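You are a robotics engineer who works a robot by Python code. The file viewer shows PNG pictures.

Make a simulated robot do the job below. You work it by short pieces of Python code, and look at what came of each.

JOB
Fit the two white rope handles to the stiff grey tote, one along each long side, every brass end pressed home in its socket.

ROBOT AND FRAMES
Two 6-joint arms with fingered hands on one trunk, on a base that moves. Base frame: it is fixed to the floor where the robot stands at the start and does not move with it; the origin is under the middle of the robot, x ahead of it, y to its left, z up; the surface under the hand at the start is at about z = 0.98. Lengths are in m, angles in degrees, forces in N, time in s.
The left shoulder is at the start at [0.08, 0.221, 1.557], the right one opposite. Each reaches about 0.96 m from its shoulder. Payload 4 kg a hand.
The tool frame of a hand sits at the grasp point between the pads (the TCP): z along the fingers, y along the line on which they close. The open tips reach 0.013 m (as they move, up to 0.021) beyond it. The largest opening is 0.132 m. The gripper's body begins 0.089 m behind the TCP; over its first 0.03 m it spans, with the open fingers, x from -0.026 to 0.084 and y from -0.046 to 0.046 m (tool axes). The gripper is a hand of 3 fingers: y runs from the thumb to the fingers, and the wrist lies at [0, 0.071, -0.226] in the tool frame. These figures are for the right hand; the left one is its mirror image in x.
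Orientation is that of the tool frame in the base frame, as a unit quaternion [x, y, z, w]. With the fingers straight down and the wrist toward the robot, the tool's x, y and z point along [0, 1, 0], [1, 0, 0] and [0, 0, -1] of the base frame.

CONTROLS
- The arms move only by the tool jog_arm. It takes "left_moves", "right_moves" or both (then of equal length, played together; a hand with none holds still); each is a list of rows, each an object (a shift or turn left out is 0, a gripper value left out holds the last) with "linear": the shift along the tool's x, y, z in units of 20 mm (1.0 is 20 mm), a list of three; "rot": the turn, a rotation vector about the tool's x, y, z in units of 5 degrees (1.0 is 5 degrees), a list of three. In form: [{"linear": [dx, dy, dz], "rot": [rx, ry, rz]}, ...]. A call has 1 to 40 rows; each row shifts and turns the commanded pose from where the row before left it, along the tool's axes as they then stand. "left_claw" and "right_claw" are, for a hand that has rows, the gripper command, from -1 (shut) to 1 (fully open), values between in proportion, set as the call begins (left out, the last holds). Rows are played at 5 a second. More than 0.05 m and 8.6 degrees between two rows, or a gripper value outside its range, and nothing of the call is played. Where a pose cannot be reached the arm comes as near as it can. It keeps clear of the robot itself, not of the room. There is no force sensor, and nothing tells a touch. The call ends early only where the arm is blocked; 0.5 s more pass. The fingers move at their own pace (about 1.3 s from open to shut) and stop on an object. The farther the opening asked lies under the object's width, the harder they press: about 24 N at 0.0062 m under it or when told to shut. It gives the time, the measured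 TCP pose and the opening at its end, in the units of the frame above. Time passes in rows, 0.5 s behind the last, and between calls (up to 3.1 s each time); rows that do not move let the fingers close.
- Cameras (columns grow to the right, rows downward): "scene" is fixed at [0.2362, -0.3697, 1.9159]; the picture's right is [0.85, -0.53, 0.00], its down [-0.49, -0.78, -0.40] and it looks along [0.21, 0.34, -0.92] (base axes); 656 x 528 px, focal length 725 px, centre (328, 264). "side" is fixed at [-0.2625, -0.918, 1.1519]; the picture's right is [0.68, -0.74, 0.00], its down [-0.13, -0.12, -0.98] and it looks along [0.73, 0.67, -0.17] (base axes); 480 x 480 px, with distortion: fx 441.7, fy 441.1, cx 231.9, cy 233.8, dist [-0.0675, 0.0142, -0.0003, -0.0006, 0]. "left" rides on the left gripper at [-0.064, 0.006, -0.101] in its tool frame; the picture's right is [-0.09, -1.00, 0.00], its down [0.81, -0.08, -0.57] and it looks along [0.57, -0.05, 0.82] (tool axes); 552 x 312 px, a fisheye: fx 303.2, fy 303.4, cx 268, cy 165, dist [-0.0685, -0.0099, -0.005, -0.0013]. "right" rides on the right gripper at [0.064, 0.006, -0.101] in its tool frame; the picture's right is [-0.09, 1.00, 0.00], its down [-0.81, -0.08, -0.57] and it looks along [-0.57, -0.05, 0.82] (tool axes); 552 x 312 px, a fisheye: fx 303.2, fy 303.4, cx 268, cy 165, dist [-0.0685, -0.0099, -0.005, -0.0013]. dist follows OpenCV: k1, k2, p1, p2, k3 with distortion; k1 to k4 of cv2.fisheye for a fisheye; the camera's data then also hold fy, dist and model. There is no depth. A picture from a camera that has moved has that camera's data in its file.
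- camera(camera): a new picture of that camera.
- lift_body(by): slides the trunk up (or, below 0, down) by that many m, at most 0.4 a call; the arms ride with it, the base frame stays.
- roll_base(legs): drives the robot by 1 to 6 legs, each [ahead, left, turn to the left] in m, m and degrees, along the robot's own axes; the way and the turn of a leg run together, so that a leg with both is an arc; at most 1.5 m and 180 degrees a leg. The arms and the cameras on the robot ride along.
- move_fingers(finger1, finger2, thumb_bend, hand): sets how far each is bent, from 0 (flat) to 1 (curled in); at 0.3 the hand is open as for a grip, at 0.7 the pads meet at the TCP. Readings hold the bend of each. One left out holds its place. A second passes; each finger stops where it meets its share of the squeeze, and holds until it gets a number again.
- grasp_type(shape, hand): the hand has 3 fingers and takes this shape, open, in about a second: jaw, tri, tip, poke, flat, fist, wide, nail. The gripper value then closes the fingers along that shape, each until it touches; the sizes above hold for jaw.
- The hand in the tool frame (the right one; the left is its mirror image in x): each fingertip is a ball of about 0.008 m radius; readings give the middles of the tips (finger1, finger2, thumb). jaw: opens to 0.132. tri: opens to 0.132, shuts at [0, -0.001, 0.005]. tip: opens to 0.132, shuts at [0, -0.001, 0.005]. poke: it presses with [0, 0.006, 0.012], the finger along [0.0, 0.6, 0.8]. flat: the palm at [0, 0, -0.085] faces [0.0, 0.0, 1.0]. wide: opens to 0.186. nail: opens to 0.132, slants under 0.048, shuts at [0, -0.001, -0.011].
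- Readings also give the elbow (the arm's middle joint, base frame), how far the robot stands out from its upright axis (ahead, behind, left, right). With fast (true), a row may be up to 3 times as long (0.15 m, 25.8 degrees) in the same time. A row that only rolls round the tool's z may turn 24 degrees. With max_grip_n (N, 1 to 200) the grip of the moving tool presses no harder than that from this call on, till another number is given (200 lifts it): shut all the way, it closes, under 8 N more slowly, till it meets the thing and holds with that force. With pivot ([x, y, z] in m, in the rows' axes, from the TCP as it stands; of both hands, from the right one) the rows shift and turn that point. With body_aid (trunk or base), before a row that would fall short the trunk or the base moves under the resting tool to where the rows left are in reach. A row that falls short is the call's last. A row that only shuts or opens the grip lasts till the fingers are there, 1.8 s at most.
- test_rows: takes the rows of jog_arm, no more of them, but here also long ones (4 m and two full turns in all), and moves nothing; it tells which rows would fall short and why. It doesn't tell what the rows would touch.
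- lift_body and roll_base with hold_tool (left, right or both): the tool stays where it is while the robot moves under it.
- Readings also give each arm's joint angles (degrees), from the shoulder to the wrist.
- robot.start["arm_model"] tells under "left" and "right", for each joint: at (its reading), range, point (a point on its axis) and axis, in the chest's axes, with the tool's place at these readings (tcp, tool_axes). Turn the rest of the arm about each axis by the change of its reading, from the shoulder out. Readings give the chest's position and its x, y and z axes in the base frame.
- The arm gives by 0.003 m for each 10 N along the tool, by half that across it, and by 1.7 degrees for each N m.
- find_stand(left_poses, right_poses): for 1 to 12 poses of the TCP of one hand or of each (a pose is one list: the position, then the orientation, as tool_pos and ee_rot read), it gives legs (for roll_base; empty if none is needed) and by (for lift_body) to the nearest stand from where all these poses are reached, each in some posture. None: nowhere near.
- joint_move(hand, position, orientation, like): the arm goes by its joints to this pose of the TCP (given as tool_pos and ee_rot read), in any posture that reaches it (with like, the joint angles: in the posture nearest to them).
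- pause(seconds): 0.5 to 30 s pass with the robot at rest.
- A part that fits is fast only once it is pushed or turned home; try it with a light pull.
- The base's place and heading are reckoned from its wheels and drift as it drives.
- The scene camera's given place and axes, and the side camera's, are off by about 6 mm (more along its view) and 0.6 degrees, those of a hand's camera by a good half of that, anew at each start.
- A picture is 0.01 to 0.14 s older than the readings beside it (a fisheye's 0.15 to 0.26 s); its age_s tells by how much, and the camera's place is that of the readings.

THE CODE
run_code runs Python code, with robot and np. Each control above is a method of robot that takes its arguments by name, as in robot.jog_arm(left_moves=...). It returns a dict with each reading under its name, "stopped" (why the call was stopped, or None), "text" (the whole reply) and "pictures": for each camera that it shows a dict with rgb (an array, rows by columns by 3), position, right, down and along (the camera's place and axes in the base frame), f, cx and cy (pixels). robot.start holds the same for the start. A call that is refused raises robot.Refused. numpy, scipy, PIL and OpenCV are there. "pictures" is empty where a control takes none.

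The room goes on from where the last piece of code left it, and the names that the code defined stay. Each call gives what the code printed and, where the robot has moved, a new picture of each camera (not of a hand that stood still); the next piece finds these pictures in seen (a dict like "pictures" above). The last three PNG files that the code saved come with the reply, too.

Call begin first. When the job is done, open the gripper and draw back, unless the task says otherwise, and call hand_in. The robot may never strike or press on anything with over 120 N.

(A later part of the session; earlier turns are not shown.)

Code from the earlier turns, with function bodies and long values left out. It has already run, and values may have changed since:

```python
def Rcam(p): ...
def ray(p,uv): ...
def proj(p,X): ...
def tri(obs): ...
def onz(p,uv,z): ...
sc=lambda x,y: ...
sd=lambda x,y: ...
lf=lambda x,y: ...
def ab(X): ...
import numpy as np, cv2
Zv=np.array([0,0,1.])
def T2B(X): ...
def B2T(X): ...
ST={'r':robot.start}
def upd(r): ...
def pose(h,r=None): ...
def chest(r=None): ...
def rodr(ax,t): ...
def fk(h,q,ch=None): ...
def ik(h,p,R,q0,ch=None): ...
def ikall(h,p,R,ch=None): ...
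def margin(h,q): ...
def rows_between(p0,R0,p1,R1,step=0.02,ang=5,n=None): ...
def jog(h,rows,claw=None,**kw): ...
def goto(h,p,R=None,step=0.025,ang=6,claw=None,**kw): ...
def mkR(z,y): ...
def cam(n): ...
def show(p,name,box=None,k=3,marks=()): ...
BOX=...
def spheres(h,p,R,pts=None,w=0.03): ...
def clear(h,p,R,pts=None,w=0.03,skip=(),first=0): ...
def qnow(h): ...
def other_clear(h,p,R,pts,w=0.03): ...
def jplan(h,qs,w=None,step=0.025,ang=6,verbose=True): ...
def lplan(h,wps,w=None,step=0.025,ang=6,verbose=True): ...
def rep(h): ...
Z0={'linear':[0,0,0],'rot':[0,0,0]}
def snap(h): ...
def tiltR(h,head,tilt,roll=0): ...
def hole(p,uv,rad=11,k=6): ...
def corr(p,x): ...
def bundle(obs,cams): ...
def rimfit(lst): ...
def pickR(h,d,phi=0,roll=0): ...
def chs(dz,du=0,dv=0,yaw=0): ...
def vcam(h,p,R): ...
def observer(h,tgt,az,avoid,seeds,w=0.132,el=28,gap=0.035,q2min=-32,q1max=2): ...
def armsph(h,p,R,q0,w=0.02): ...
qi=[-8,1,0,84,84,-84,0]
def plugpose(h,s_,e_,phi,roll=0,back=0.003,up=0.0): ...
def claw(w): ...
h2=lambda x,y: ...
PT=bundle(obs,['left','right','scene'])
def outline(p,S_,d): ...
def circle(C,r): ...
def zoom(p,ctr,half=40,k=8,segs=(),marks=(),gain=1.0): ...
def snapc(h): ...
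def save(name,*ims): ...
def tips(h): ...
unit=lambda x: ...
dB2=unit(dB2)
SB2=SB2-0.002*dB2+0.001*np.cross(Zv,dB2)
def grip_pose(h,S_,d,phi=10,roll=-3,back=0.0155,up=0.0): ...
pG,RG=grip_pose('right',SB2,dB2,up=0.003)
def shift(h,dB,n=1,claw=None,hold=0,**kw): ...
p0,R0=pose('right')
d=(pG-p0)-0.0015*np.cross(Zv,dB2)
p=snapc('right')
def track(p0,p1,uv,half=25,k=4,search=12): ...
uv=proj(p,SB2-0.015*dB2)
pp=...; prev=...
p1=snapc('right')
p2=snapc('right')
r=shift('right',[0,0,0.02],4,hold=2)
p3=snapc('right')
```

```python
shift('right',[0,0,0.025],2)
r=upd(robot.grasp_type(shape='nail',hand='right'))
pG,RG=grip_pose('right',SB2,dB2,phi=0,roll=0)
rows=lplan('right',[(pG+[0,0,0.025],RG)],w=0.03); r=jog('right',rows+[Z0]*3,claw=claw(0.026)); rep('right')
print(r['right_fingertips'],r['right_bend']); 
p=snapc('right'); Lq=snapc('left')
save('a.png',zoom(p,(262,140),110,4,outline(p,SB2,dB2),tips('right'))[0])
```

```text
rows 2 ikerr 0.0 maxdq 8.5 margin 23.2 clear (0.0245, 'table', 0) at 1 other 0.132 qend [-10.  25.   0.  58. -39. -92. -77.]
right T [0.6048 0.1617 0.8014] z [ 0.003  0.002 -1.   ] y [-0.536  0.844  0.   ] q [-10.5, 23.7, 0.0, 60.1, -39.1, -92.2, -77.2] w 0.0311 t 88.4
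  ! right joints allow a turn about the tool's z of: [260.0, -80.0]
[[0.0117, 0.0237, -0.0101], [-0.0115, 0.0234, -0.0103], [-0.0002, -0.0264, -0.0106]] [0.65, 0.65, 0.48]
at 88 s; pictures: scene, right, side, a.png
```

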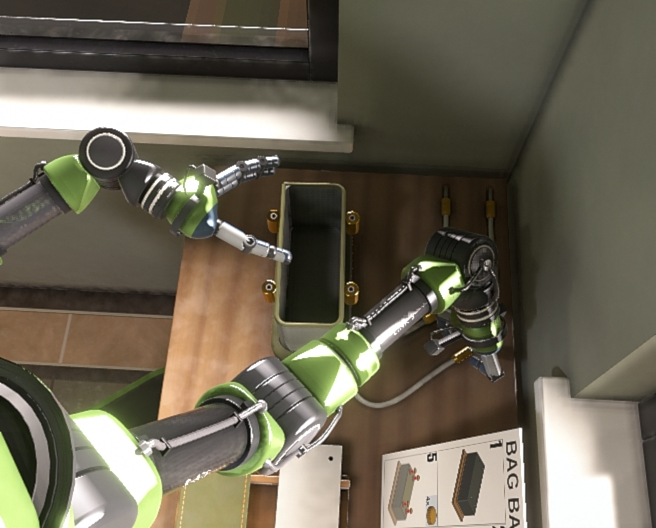

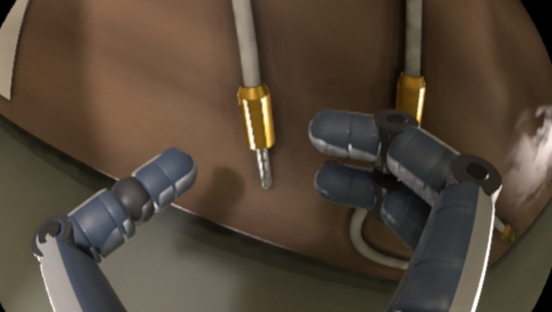

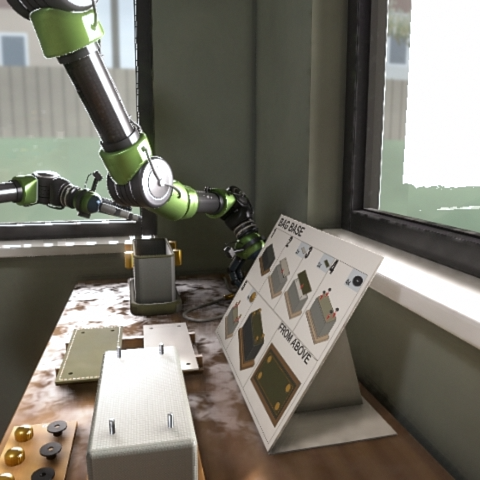

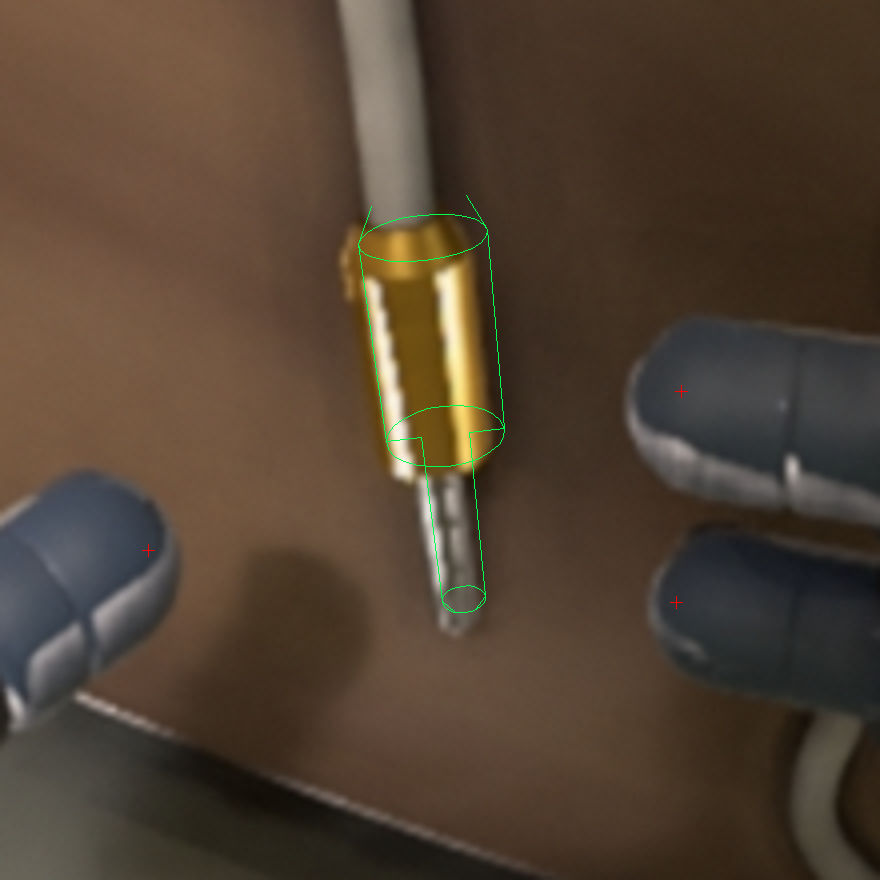

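```python
upd(robot.pause(seconds=0.7)); print(ST['r']['right_grip_width'],ST['r']['right_fingertips'])
W=[snapc('right')]
r=jog('right',[Z0],claw=claw(0.07))
for dp,ph in ((-0.06*dB2+[0,0,0.025],22),(0.02*dB2+[0,0,0.03],-8)):
    pp,RR=grip_pose('right',SB2,dB2,phi=ph,roll=0)
    rows=lplan('right',[(pp+dp,RR)],w=0.07); jog('right',rows); upd(robot.pause(seconds=0.7)); W.append(snapc('right'))
Zs=[zoom(p,SB2,55,5,outline(p,SB2,dB2)) for p in W]
save('a.png',*[z[0] for z in Zs])
for p in W: print(B2T(unit(SB2-p['position'])))
```

```text
0.0261 [[0.0124, 0.0205, -0.0115], [-0.0121, 0.0197, -0.0113], [0.0003, -0.0228, -0.0116]]
rows 4 ikerr 0.0 maxdq 8.8 margin 24.3 clear (0.02, 'table', 0) at 3 other 0.082 qend [-15.   1.   0.  88. -44. -83. -63.]
rows 5 ikerr 0.0 maxdq 17.7 margin 22.5 clear (0.0226, 'table', 0) at 0 other 0.099 qend [ -9.  37.   0.  37. -38. -91. -77.]
[ 0.4588  0.2251 -0.8595]
[ 0.7604  0.4115 -0.5025]
[ 0.279   0.0869 -0.9563]
at 94 s; pictures: scene, right, side, a.png
```

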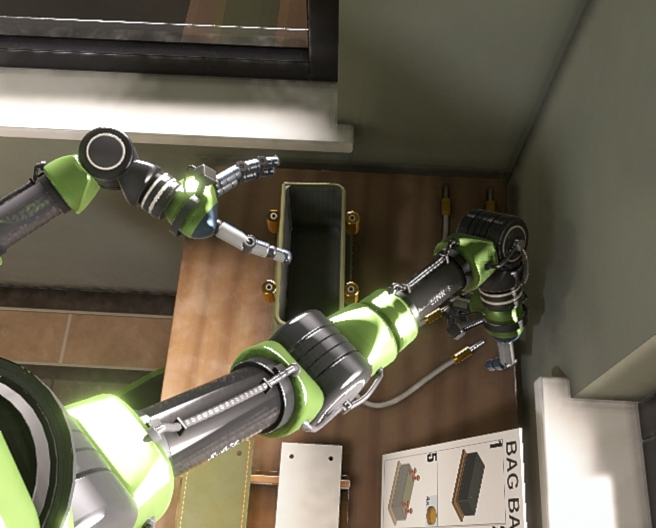

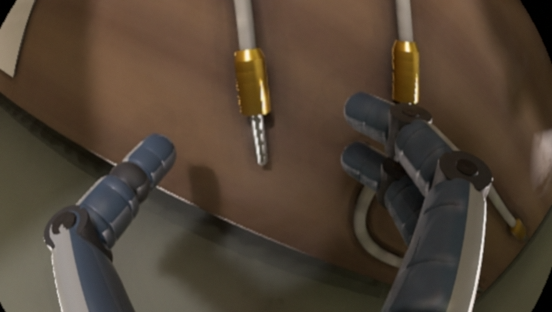

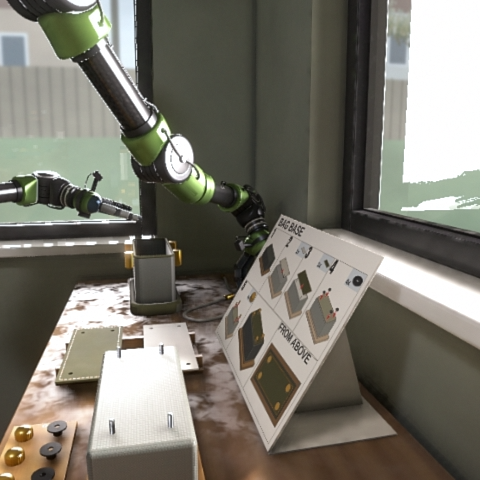

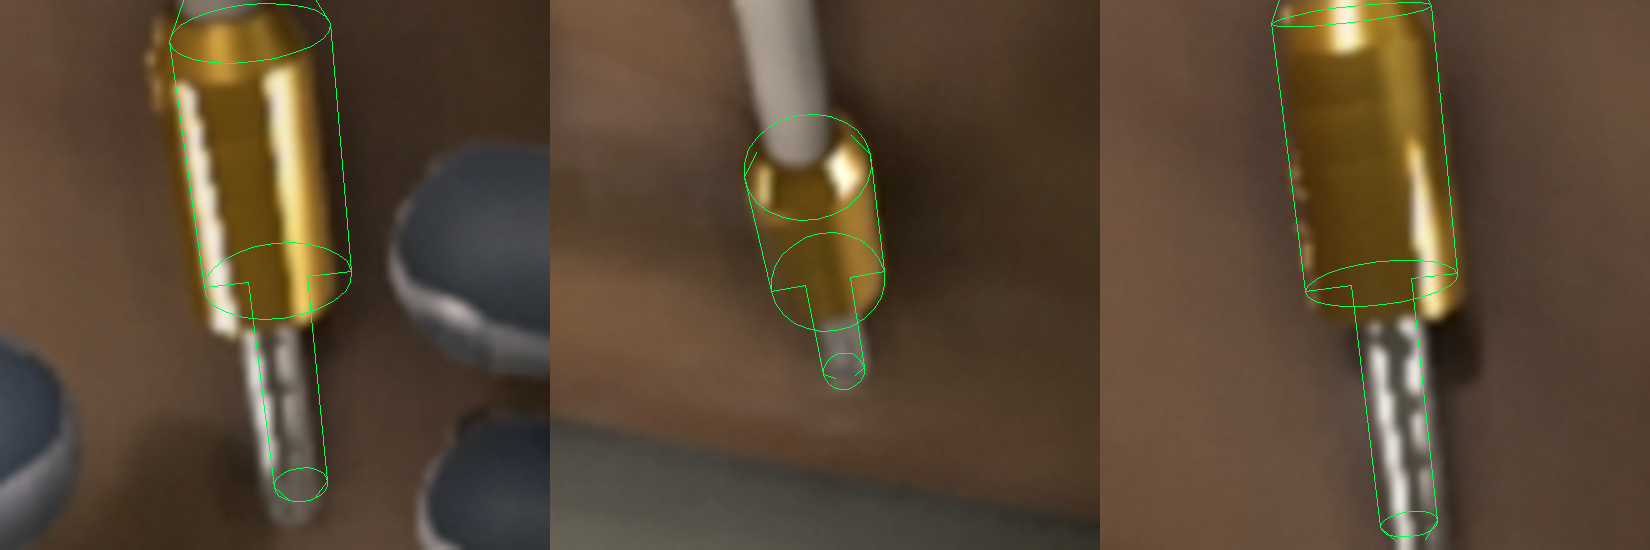

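```python
SB2=SB2+0.0032*dB2-0.001*np.cross(Zv,dB2); SB2[2]=0.769
def nail_pose(h,S_,d,phi=0,roll=0,back=0.0145):
    R=pickR(h,B2T(d),phi,roll); return S_-d*back+R[:,2]*0.0115,R
pG,RG=nail_pose('right',SB2,dB2)
rows=lplan('right',[(pG+[0,0,0.04],RG)],w=0.03); jog('right',rows+[Z0]*6,claw=claw(0.026))
rows=lplan('right',[(pG+[0,0,0.008],RG)],w=0.03,step=0.012); jog('right',rows+[Z0]*2); rep('right')
def touch_down(h,tgt,step=0.0015,nmax=9,thr=0.35):
    prev=snapc(h); cnt=0
    for i in range(nmax):
        uv=proj(prev,tgt); ex_=proj(prev,tgt+[0,0,step])-uv
        shift(h,[0,0,-step],1,hold=2); pp=snapc(h)
        sh,mx=track(prev,pp,uv,half=22); fr=sh@ex_/(ex_@ex_)
        print(B2T(pose(h)[0]),'moved',round(fr,2),sh,mx,ST['r'][h+'_fingertips'],ST['r'][h+'_grip_width']); prev=pp
        cnt=cnt+1 if fr<0.6 else 0
        if cnt>=2: break
    return pp
pp=touch_down('right',SB2-0.015*dB2)
save('a.png',zoom(pp,SB2-0.01*dB2,100,5,outline(pp,SB2,dB2),tips('right'))[0])
```

```text
rows 2 ikerr 0.0 maxdq 7.9 margin 23.7 clear (0.0215, 'table', 0) at 1 other 0.133 qend [-10.  26.   0.  56. -39. -91. -76.]
rows 3 ikerr 0.0 maxdq 4.4 margin 25.7 clear (-0.008, 'table', 0) at 2 other 0.129 qend [-10.  28.   0.  47. -39. -85. -72.]
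right T [0.6086 0.1617 0.7649] z [ 0.002  0.004 -1.   ] y [-0.533  0.846  0.002] q [-10.1, 26.6, 0.0, 49.4, -39.1, -85.9, -72.3] w 0.0259 t 97.2
  ! right joints allow a turn about the tool's z of: [40.0, -80.0]
[0.6088 0.1626 0.7643] moved 1.27 [0.25 2.75] 0.99 [[0.0118, 0.0207, -0.0103], [-0.0117, 0.0207, -0.0103], [0.0006, -0.0219, -0.0119]] 0.0259
[0.6081 0.1616 0.7619] moved 1.96 [-0.25  4.25] 0.993 [[0.0118, 0.0207, -0.0103], [-0.0117, 0.0207, -0.0103], [0.0006, -0.0219, -0.0119]] 0.0259
[0.6097 0.1606 0.7609] moved 0.86 [1.25 2.  ] 0.991 [[0.0118, 0.0207, -0.0103], [-0.0117, 0.0207, -0.0103], [0.0006, -0.0219, -0.0119]] 0.0259
[0.6091 0.1615 0.7602] moved 1.09 [-0.75  2.5 ] 0.988 [[0.0118, 0.0207, -0.0103], [-0.0117, 0.0207, -0.0103], [0.0006, -0.0219, -0.0119]] 0.0259
[0.6082 0.1623 0.7576] moved 0.86 [-0.5  2. ] 0.989 [[0.0118, 0.0207, -0.0103], [-0.0117, 0.0207, -0.0103], [0.0006, -0.0219, -0.0119]] 0.026
[0.6084 0.1624 0.7573] moved -0.41 [ 0.25 -1.  ] 0.989 [[0.0118, 0.0207, -0.0103], [-0.0117, 0.0207, -0.0103], [0.0006, -0.0219, -0.0119]] 0.0259
[0.609  0.1612 0.7586] moved -0.11 [ 0.25 -0.25] 0.995 [[0.0118, 0.0207, -0.0103], [-0.0117, 0.0207, -0.0103], [0.0005, -0.0215, -0.0118]] 0.0252
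at 102 s; pictures: scene, right, side, a.png
```

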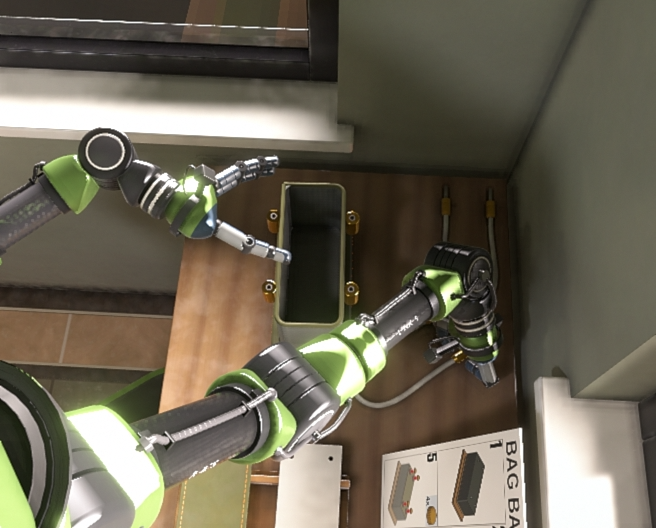

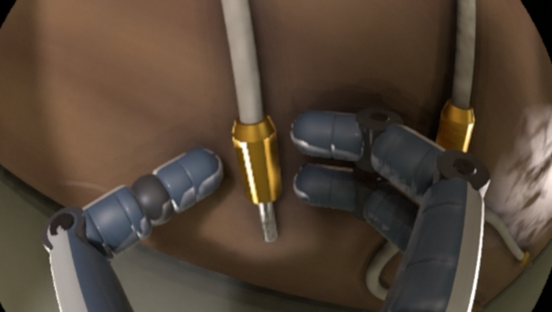

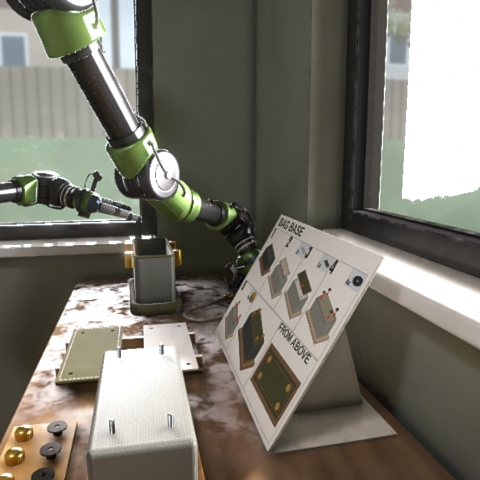

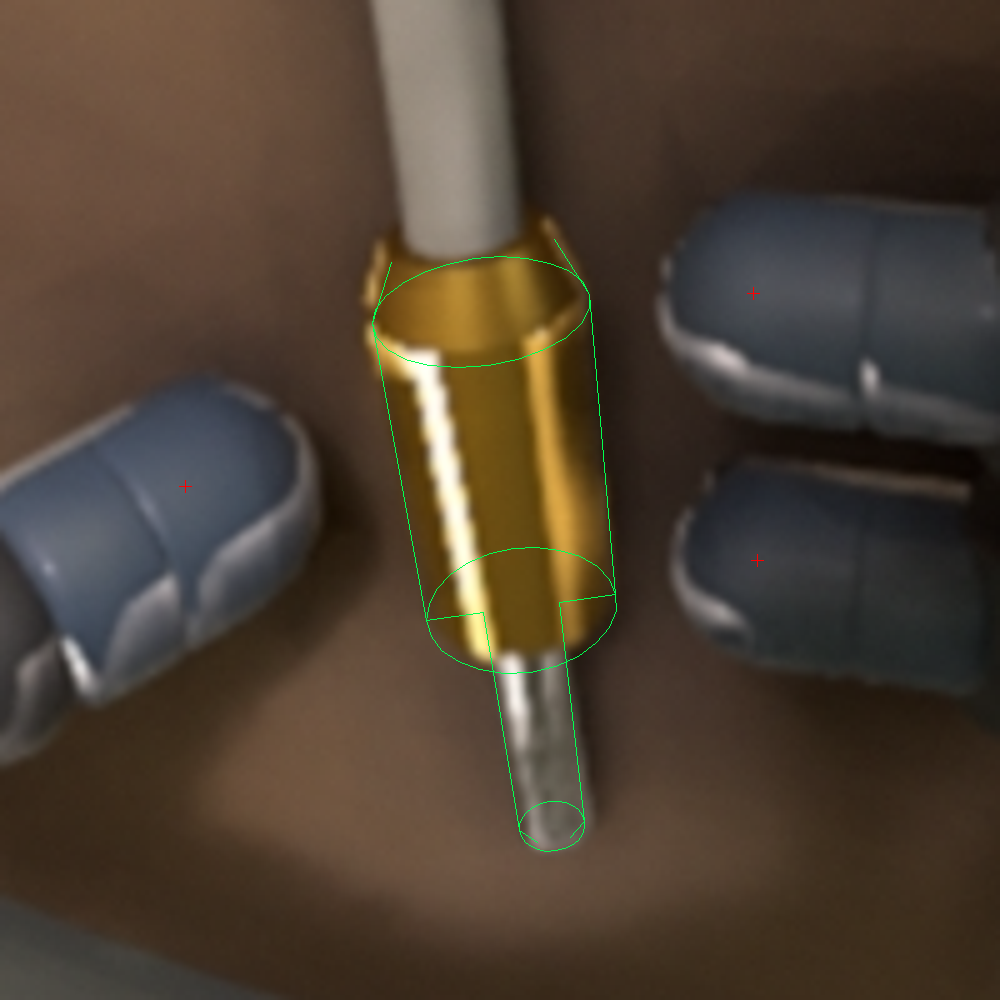

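```python
shift('right',np.array([0,0,0.002])+0.001*dB2,1)
r=jog('right',[Z0]*3,claw=-1,max_grip_n=5); print(r['right_grip_width'],r['right_fingertips'],r['right_bend'])
r=jog('right',[Z0]*4); print(r['right_grip_width'],r['right_fingertips'],r['right_bend']); p1=snapc('right')
r=shift('right',[0,0,0.008],1,hold=2); print(r['right_grip_width'],r['right_fingertips'],r['right_bend']); p2=snapc('right')
r=shift('right',[0,0,0.016],2,hold=2); print(r['right_grip_width'],r['right_fingertips'],r['right_bend']); p3=snapc('right'); rep('right')
save('a.png',*[zoom(q,(258,170),70,4)[0] for q in (p1,p2,p3)])
```

```text
0.012 [[0.0124, 0.0132, -0.0108], [-0.0123, 0.0127, -0.0111], [0.0, -0.015, -0.0128]] [0.72, 0.72, 0.52]
0.012 [[0.0124, 0.0132, -0.0108], [-0.0123, 0.0127, -0.0111], [0.0, -0.015, -0.0128]] [0.72, 0.72, 0.52]
0.0119 [[0.0124, 0.0132, -0.0108], [-0.0123, 0.0127, -0.0111], [0.0001, -0.0155, -0.0128]] [0.72, 0.72, 0.52]
0.0119 [[0.0124, 0.0132, -0.0108], [-0.0123, 0.0127, -0.0111], [0.0001, -0.0155, -0.0128]] [0.72, 0.72, 0.52]
right T [0.6103 0.1631 0.7811] z [ 0.002  0.008 -1.   ] y [-0.533  0.846  0.006] q [-10.1, 25.5, 0.0, 53.8, -39.0, -88.5, -74.4] w 0.0119 t 106.8
  ! right joints allow a turn about the tool's z of: [60.0, -80.0]
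at 107 s; pictures: scene, right, side, a.png
```

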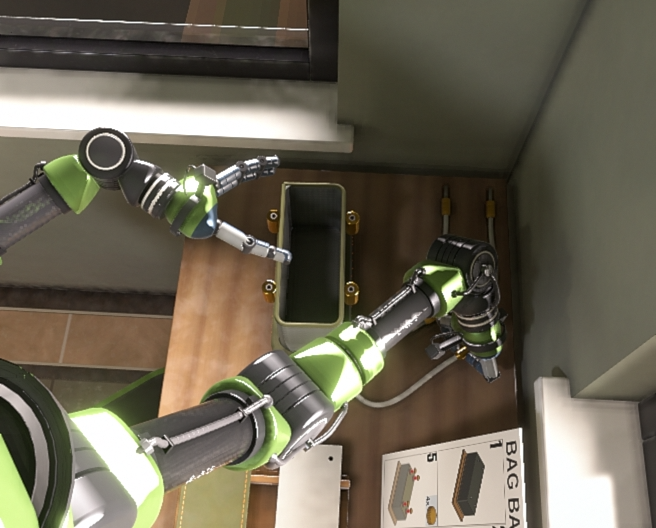

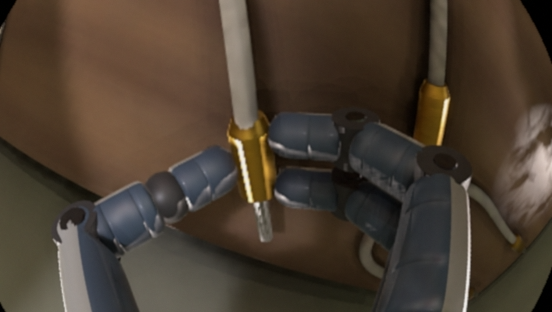

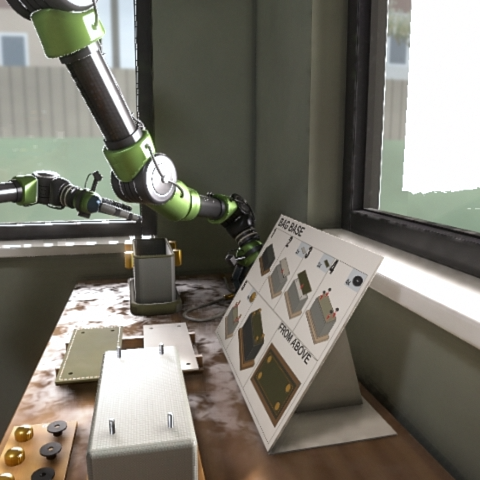

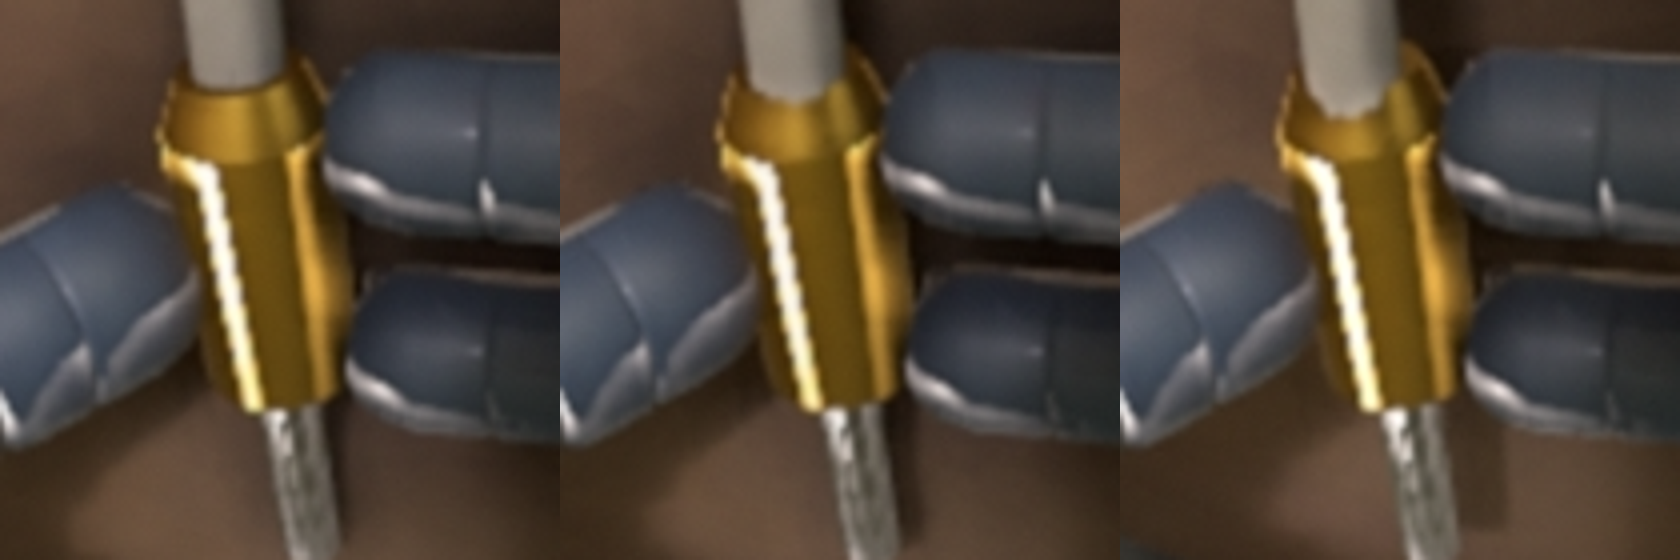

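```python
r=jog('right',[Z0]*5,claw=-1,max_grip_n=12); print(r['right_grip_width'],r['right_fingertips']); p1=snapc('right')
if r['right_grip_width']>0.009:
    r=shift('right',T2B([-0.03,0.01,0.10]),10,hold=2); print(r['right_grip_width'],r['right_fingertips']); rep('right')
p2=snapc('right'); Lq=snapc('left'); Sd=snapc('side')
save('a.png',*[zoom(q,(258,170),70,4)[0] for q in (p3,p1,p2)])
show(Lq,'b.png',k=2); show(Sd,'c.png',box=(120,190,300,340),k=5)
```

```text
0.0105 [[0.0118, 0.0117, -0.0114], [-0.0123, 0.0127, -0.0111], [0.0002, -0.0136, -0.0131]]
0.0105 [[0.0118, 0.0117, -0.0114], [-0.0123, 0.0127, -0.0111], [0.0002, -0.0136, -0.0131]]
right T [0.5792 0.1724 0.8809] z [ 0.005  0.008 -1.   ] y [-0.533  0.846  0.004] q [-13.3, 20.5, 0.0, 78.4, -40.2, -105.6, -84.4] w 0.0105 t 110.5
  ! right joints allow a turn about the tool's z of: [10.0, -90.0]
at 111 s; pictures: scene, right, side, a.png, b.png, c.png
```

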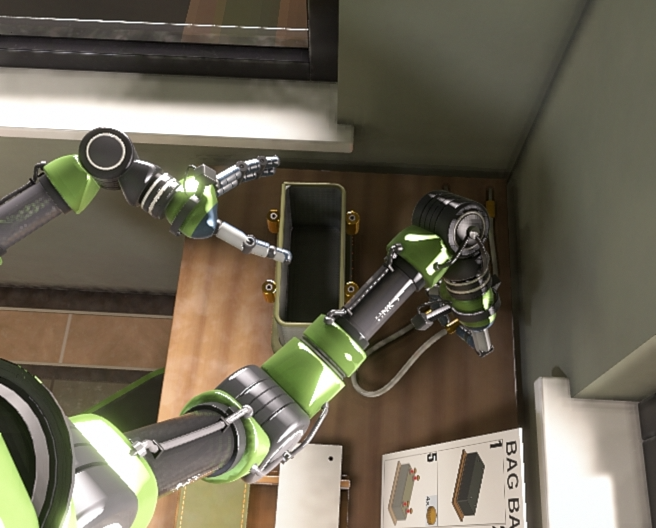

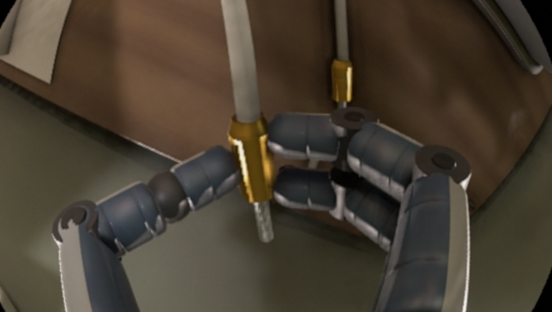

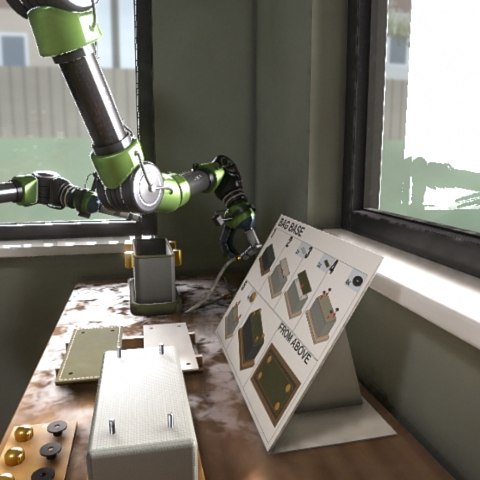

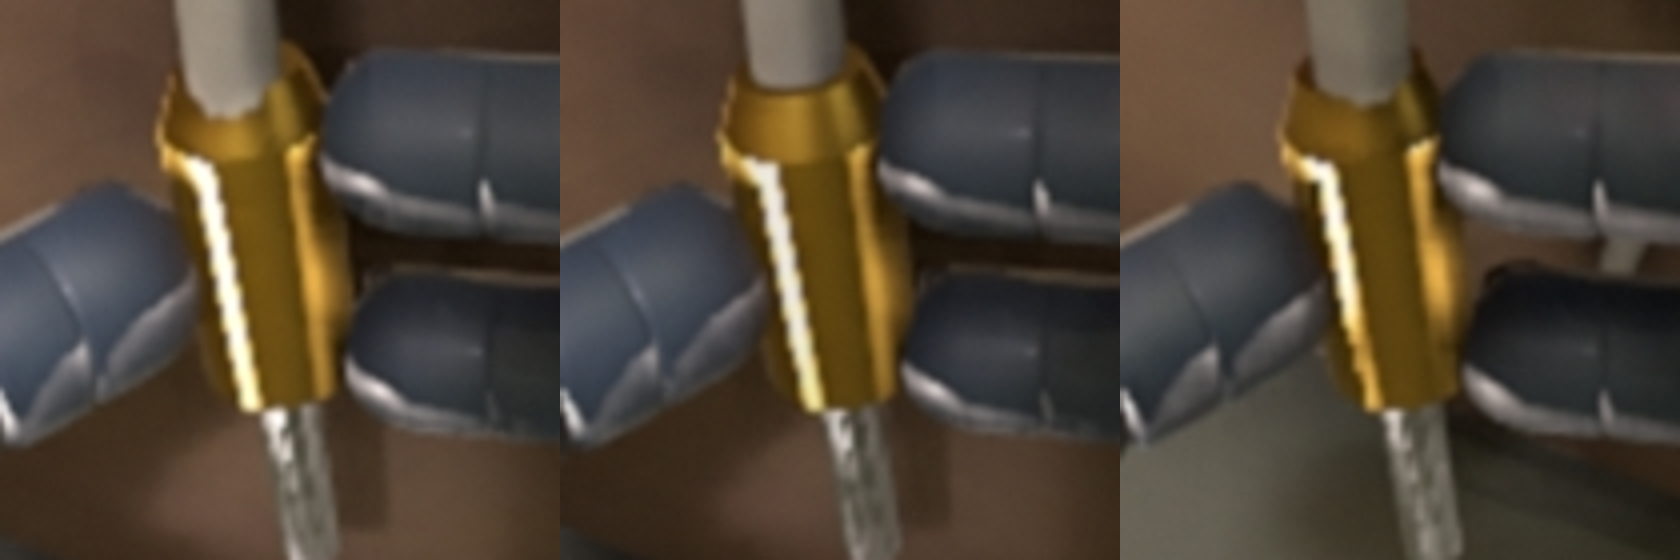

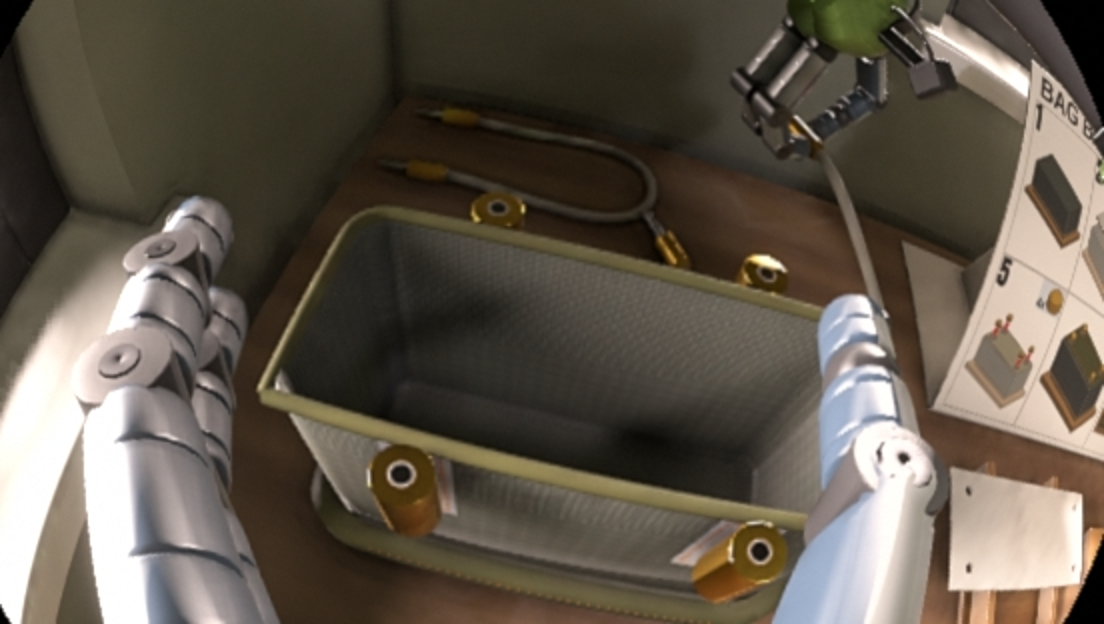

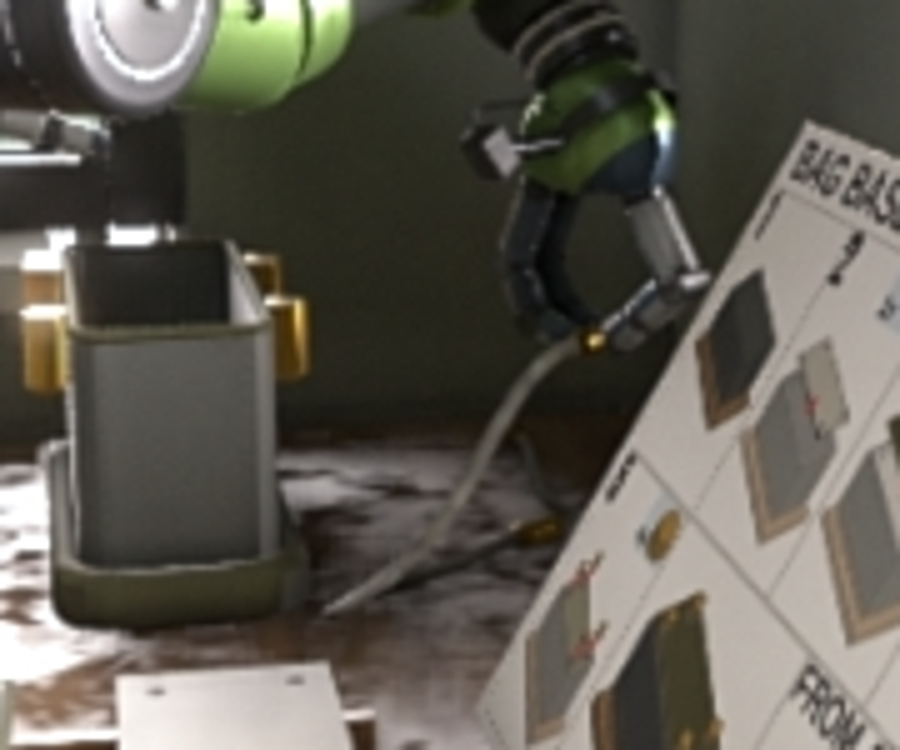

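```python
def spheres(h,p,R,pts=None,w=0.03):
    sx=1 if h=='right' else -1
    L=[]; nail=ST['r'][h+'_shape']=='nail' and w<0.05; zt_=-0.0115 if nail else 0.005
    for x,sg in ((0.012,1),(-0.012,1),(0,-1)):
        L.append((x,sg*(w/2+0.008),zt_,0.008))
        L.append((x,sg*(w/2+0.028),zt_-(0.003 if nail else 0.012),0.0095))
        L.append((x,sg*(w/5+0.056),-0.036,0.011))
        L.append((x,sg*(w/10+0.043),-0.065,0.011))
    for y in (-0.019,0.019):
        L.append((0,y,-0.108,0.028))
    L+= [(0.064*sx,0.0,-0.108,0.024),(0.04*sx,0,-0.125,0.024),(0,0,-0.135,0.036),(0,0.025,-0.172,0.04),(0,0.071,-0.226,0.06)]
    L=np.array(L); C=p+L[:,:3]@R.T; rr=L[:,3]
    if pts is not None:
        e,wv,sh=pts[3],pts[5],pts[1]
        ex=[e+(wv-e)*t for t in (0,0.25,0.5,0.75)]+[sh+(e-sh)*t for t in (0.4,0.7)]
        C=np.vstack([C,ex]); rr=np.r_[rr,0.075,0.06,0.05,0.045,0.06,0.06]
    return C,rr
BOX['table'][1][2]=0.761
for k in ('W1','W2','R1','R2'):
    c=B2T(PT[k]); BOX['s'+k]=([c[0]-0.0095,c[1]-0.0095,0.86],[c[0]+0.0095,c[1]+0.0095,0.91])
def ins_pose(h,k,head,gap,off=np.array([-0.0145,0,-0.0115]),tilt=0):
    "gap: height of the barrel's front face over the socket's ring; off: front face in the tool frame"
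    R=tiltR(h,head,tilt); return PT[k]+[0,0,gap]-R@off,R
for dz in (-0.12,-0.06,0.0):
  for hd in (95,105,115,125):
    p,R=ins_pose('right','W2',hd,0.0); q,e=ik('right',p,R,qi,chs(dz)); f=fk('right',q,chs(dz))
    print(dz,hd,q.round(0),round(e,1),clear('right',p,R,f[2],w=0.012,first=8),clear('right',p,R,f[2],w=0.012,first=12))
for dz in (-0.12,0.0):
  for hd in (60,75,90,100):
    p,R=ins_pose('right','W1',hd,0.0); q,e=ik('right',p,R,qi,chs(dz)); f=fk('right',q,chs(dz))
    print('W1',dz,hd,q.round(0),round(e,1),clear('right',p,R,f[2],w=0.012,first=8),clear('right',p,R,f[2],w=0.012,first=12))
```

```text
-0.12 95 [ -7.  12.   0.  58.  88. -95. -20.] 0.0 (-0.02, 'sW1', 16) (-0.02, 'sW1', 16)
-0.12 105 [  -6.   20.    0.   47.   83. -105.  -24.] 0.0 (-0.0081, 'sW1', 12) (-0.0081, 'sW1', 12)
-0.12 115 [  -6.   32.    0.   26.   76. -112.  -35.] 0.0 (-0.0012, 'sW1', 12) (-0.0012, 'sW1', 12)
-0.12 125 [  -6.   41.    0.   12.   67. -114.  -42.] 13.1 (0.0017, 'tote', 10) (0.0131, 'sW1', 12)
-0.06 95 [ -7.  21.   0.  32.  87. -94. -37.] 0.0 (-0.02, 'sW1', 16) (-0.02, 'sW1', 16)
-0.06 105 [ -6.  33.   0.  12.  79. -99. -45.] 7.8 (-0.0081, 'sW1', 12) (-0.0081, 'sW1', 12)
-0.06 115 [  -6.   35.    0.   12.   72. -103.  -44.] 22.7 (-0.0012, 'sW1', 12) (-0.0012, 'sW1', 12)
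-0.06 125 [  -6.   38.    0.   12.   65. -107.  -43.] 38.1 (0.0017, 'tote', 10) (0.0131, 'sW1', 12)
0.0 95 [ -8.  28.   0.  12.  86. -87. -48.] 23.2 (-0.02, 'sW1', 16) (-0.02, 'sW1', 16)
0.0 105 [ -7.  30.   0.  12.  78. -91. -46.] 36.1 (-0.0081, 'sW1', 12) (-0.0081, 'sW1', 12)
0.0 115 [ -6.  33.   0.  12.  71. -95. -44.] 50.0 (-0.0012, 'sW1', 12) (-0.0012, 'sW1', 12)
0.0 125 [ -6.  35.   0.  12.  64. -98. -44.] 64.4 (0.0017, 'tote', 10) (0.0131, 'sW1', 12)
W1 -0.12 60 [ -3. -18.   0.  90.  99. -65. -20.] 0.0 (-0.0108, 'tote', 12) (-0.0108, 'tote', 12)
W1 -0.12 75 [  5. -11.   0.  84.  91. -87. -17.] 0.0 (0.001, 'tote', 12) (0.001, 'tote', 12)
W1 -0.12 90 [   8.   -3.    0.   76.   86. -104.  -17.] 0.0 (-0.0293, 'sign2', 18) (-0.0293, 'sign2', 18)
W1 -0.12 100 [   8.    4.    0.   69.   82. -113.  -19.] 0.0 (-0.0339, 'sign3', 18) (-0.0339, 'sign3', 18)
W1 0.0 60 [ -3.  -6.   0.  54. 108. -70. -45.] 0.0 (-0.0108, 'tote', 12) (-0.0108, 'tote', 12)
W1 0.0 75 [  5.   2.   0.  45.  92. -87. -42.] 0.0 (0.001, 'tote', 12) (0.001, 'tote', 12)
W1 0.0 90 [   8.   16.    0.   26.   79. -100.  -49.] 0.0 (-0.0293, 'sign2', 18) (-0.0293, 'sign2', 18)
W1 0.0 100 [   8.   25.    0.   12.   70. -103.  -55.] 8.2 (-0.0339, 'sign3', 18) (-0.0339, 'sign3', 18)
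at 111 s; pictures: none, as the robot has not moved
```

```python
for tcp,hd,tl in (([0.305,0.375,0.975],28,12),([0.31,0.38,0.965],25,15),([0.30,0.36,0.96],20,10)):
    p,R=T2B(tcp),tiltR('left',hd,tl); q,e=ik('left',p,R,qnow('left')); c=vcam('left',p,R); d=B2T(PT['W2']-c['position'])
    print(q.round(0),e,proj(c,PT['W2']),proj(c,PT['W2']+[0,0,0.04]),np.linalg.norm(d),np.degrees(np.arctan2(d[1],d[0])),np.degrees(np.arcsin(-d[2]/np.linalg.norm(d))))
    rows=lplan('left',[(p,R)],w=0.03); print(robot.test_rows(left_moves=rows)['text'].split('\n')[0])
def xR(xaz,tilt): return tiltR('right',xaz,tilt)
way=[(T2B([0.57,0.20,0.95]),xR(190,88)),(T2B([0.56,0.23,0.98]),xR(140,80)),(T2B([0.55,0.26,0.99]),xR(95,70)),(T2B([0.54,0.28,0.99]),xR(65,50)),(T2B([0.52,0.30,0.99]),xR(65,15))]
rowsR=lplan('right',way,step=0.015,ang=5); print(robot.test_rows(right_moves=rowsR[:40])['text'].split('\n')[0])
```

```text
[  5. -32.   0. 117.  83. -50.   8.] 3.3141720144477127e-13 [372.9782 140.7086] [388.9708 100.6971] 0.24589575563023283 -0.5287232531768442 36.764102688160015
rows 4 ikerr 0.0 maxdq 5.4 margin 24.1 clear (0.0428, 'tote', 0) at 3 other 0.159 qend [  5. -32.   0. 117.  83. -50.   8.]
every row is in reach
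[  8. -30.   0. 116.  79. -57.  12.] 4.4627795440319516e-13 [375.8832 126.2342] [392.9066  85.0905] 0.2369652380824974 -3.885418073822412 36.67756812803673
rows 4 ikerr 0.0 maxdq 3.7 margin 24.4 clear (0.0318, 'tote', 0) at 3 other 0.161 qend [  8. -30.   0. 116.  79. -57.  12.]
every row is in reach
[ 11. -31.   0. 112.  86. -64.   0.] 3.4740644775558127e-13 [343.0596 111.1309] [354.85    67.8977] 0.2454216320329881 0.7875166050147798 31.747255906242202
rows 3 ikerr 0.0 maxdq 7.4 margin 26.2 clear (0.0291, 'tote', 0) at 2 other 0.166 qend [ 11. -31.   0. 112.  86. -64.   0.]
every row is in reach
rows 41 ikerr 116.0 maxdq 7.9 margin 0.0 clear (0.02, 'wallU', 18) at 19 other 0.103 qend [ -1.  -1.   0.  97.  76. -73.  19.]
right hand would fall short: row 3, 4, 5, 6, 7, 8, 9, 10, 11, 12, 13, 14, 15, 16, 17, 18, 19, 20, 21, 22, 23, 24, 25, 26, 27, 28, 29, 30, 31, 32, 33, 34 (row 3: joint 5 at its end (1 is at the shoulder); short by 0.012 m and 4.0 degrees; another posture of the arm reaches the last pose; with body_aid the robot looks for a place from which the rows are in reach)
at 111 s; pictures: scene, side
```

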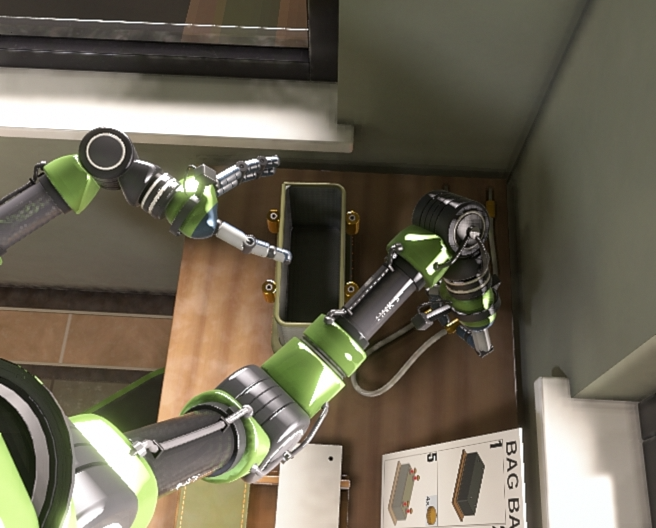

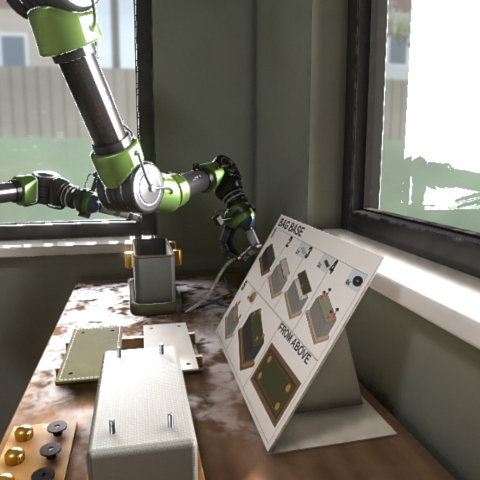

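```python
rows=lplan('left',[(T2B([0.30,0.36,0.965]),tiltR('left',20,10))]); jog('left',rows); rep('left')
qE,e=ik('right',T2B([0.55,0.29,1.0]),tiltR('right',60,35),qi); print(qE,e)
qM=np.array([-15,17,0,98,-30,-100,-75.])
q0=qnow('right')
def showpath(h,qs):
    q0=qnow(h)
    for q1 in qs:
        for t in np.linspace(0,1,9)[1:]:
            p,R,_=fk(h,q0+(np.array(q1)-q0)*t); x=B2T(R[:,0])*(1 if h=='right' else -1)
            print(B2T(p).round(3),'rope az %.0f el %.0f'%(np.degrees(np.arctan2(x[1],x[0]))%360,np.degrees(np.arcsin(x[2]))),end=' | ')
        print(); q0=np.array(q1)
showpath('right',[qM,qE]); rowsR=jplan('right',[qM,qE],step=0.015,ang=5)
```

```text
rows 3 ikerr 0.0 maxdq 7.1 margin 25.9 clear (0.0431, 'tote', 8) at 2 other 0.136 qend [ 11. -31.   0. 113.  85. -64.   1.]
left T [0.3004 0.3588 0.9657] z [ 0.925  0.338 -0.174] y [-0.344  0.939 -0.004] q [11.4, -31.6, 0.0, 113.3, 85.7, -64.2, 0.8] w 0.1319 t 112.1
  ! left joints allow a turn about the tool's z of: [250.0, -70.0]
[ -1.8618   4.9805   0.     102.8125  59.0524 -81.3681  49.0041] 1.7795587240407748e-12
[0.578 0.183 0.892] rope az 212 el -3 | [0.58  0.194 0.902] rope az 212 el -6 | [0.581 0.205 0.912] rope az 212 el -9 | [0.582 0.215 0.924] rope az 211 el -12 | [0.583 0.225 0.936] rope az 211 el -15 | [0.583 0.235 0.948] rope az 210 el -18 | [0.583 0.244 0.962] rope az 210 el -20 | [0.582 0.253 0.976] rope az 209 el -23 | 
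[0.58  0.28  0.976] rope az 192 el -24 | [0.579 0.299 0.983] rope az 176 el -18 | [0.58  0.309 0.991] rope az 162 el -6 | [0.581 0.313 0.998] rope az 149 el 8 | [0.581 0.31  1.002] rope az 137 el 25 | [0.577 0.304 1.002] rope az 121 el 41 | [0.567 0.296 1.001] rope az 96 el 53 | [0.55 0.29 1.  ] rope az 60 el 55 | 
rows 44 min clear (0.0693, 'sillU', 10) at 1 start (0.0648, 'sillU', 10) end (0.0914, 'sign4', 18) other 0.145
TCP path [[0.576, 0.172, 0.883], [0.583, 0.237, 0.951], [0.579, 0.283, 0.977], [0.58, 0.308, 0.989], [0.582, 0.312, 1.0], [0.578, 0.304, 1.002], [0.559, 0.293, 1.0]]
at 112 s; pictures: scene, left, side
```

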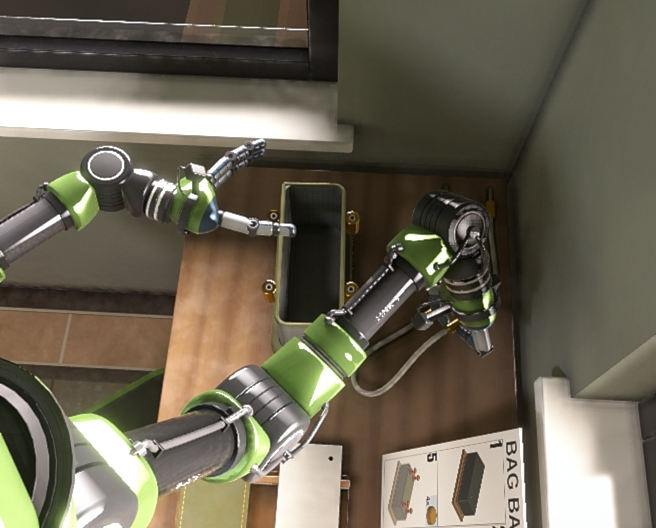

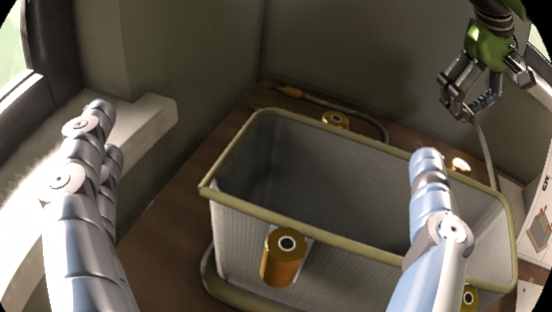

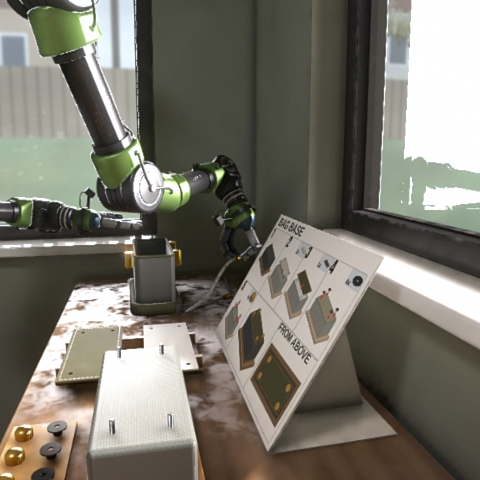

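```python
qE,e=ik('right',T2B([0.56,0.29,0.99]),tiltR('right',55,55),qE); print(qE,e)
showpath('right',[qM,qE]); rowsR=jplan('right',[qM,qE],step=0.015,ang=5)
jog('right',rowsR); upd(robot.pause(seconds=1)); rep('right')
Lq=snapc('left'); Sd=snapc('side'); show(Lq,'b.png',k=2); show(Sd,'c.png',box=(110,140,310,340),k=4)
```

```text
[ -5.0718  13.9114   0.      99.0317  48.0018 -91.5422  71.2223] 2.5494836564907594e-13
[0.578 0.183 0.892] rope az 212 el -3 | [0.58  0.194 0.902] rope az 212 el -6 | [0.581 0.205 0.912] rope az 212 el -9 | [0.582 0.215 0.924] rope az 211 el -12 | [0.583 0.225 0.936] rope az 211 el -15 | [0.583 0.235 0.948] rope az 210 el -18 | [0.583 0.244 0.962] rope az 210 el -20 | [0.582 0.253 0.976] rope az 209 el -23 | 
[0.587 0.282 0.984] rope az 189 el -24 | [0.595 0.301 0.994] rope az 170 el -18 | [0.603 0.31  1.003] rope az 154 el -7 | [0.609 0.311 1.008] rope az 139 el 8 | [0.61  0.307 1.007] rope az 123 el 22 | [0.603 0.301 1.001] rope az 104 el 34 | [0.586 0.295 0.994] rope az 79 el 39 | [0.56 0.29 0.99] rope az 55 el 35 | 
rows 43 min clear (0.0693, 'sillU', 10) at 1 start (0.0648, 'sillU', 10) end (0.1096, 'wallU', 2) other 0.161
TCP path [[0.576, 0.172, 0.883], [0.583, 0.237, 0.951], [0.589, 0.286, 0.985], [0.601, 0.309, 1.002], [0.61, 0.31, 1.008], [0.602, 0.3, 1.001], [0.567, 0.291, 0.99]]
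right T [0.5649 0.2928 0.9875] z [ 0.328  0.468 -0.821] y [ 0.818 -0.575 -0.002] q [-5.3, 14.2, 0.0, 98.4, 47.8, -91.2, 71.2] w 0.0104 t 122.8
at 123 s; pictures: scene, right, side, b.png, c.png
```

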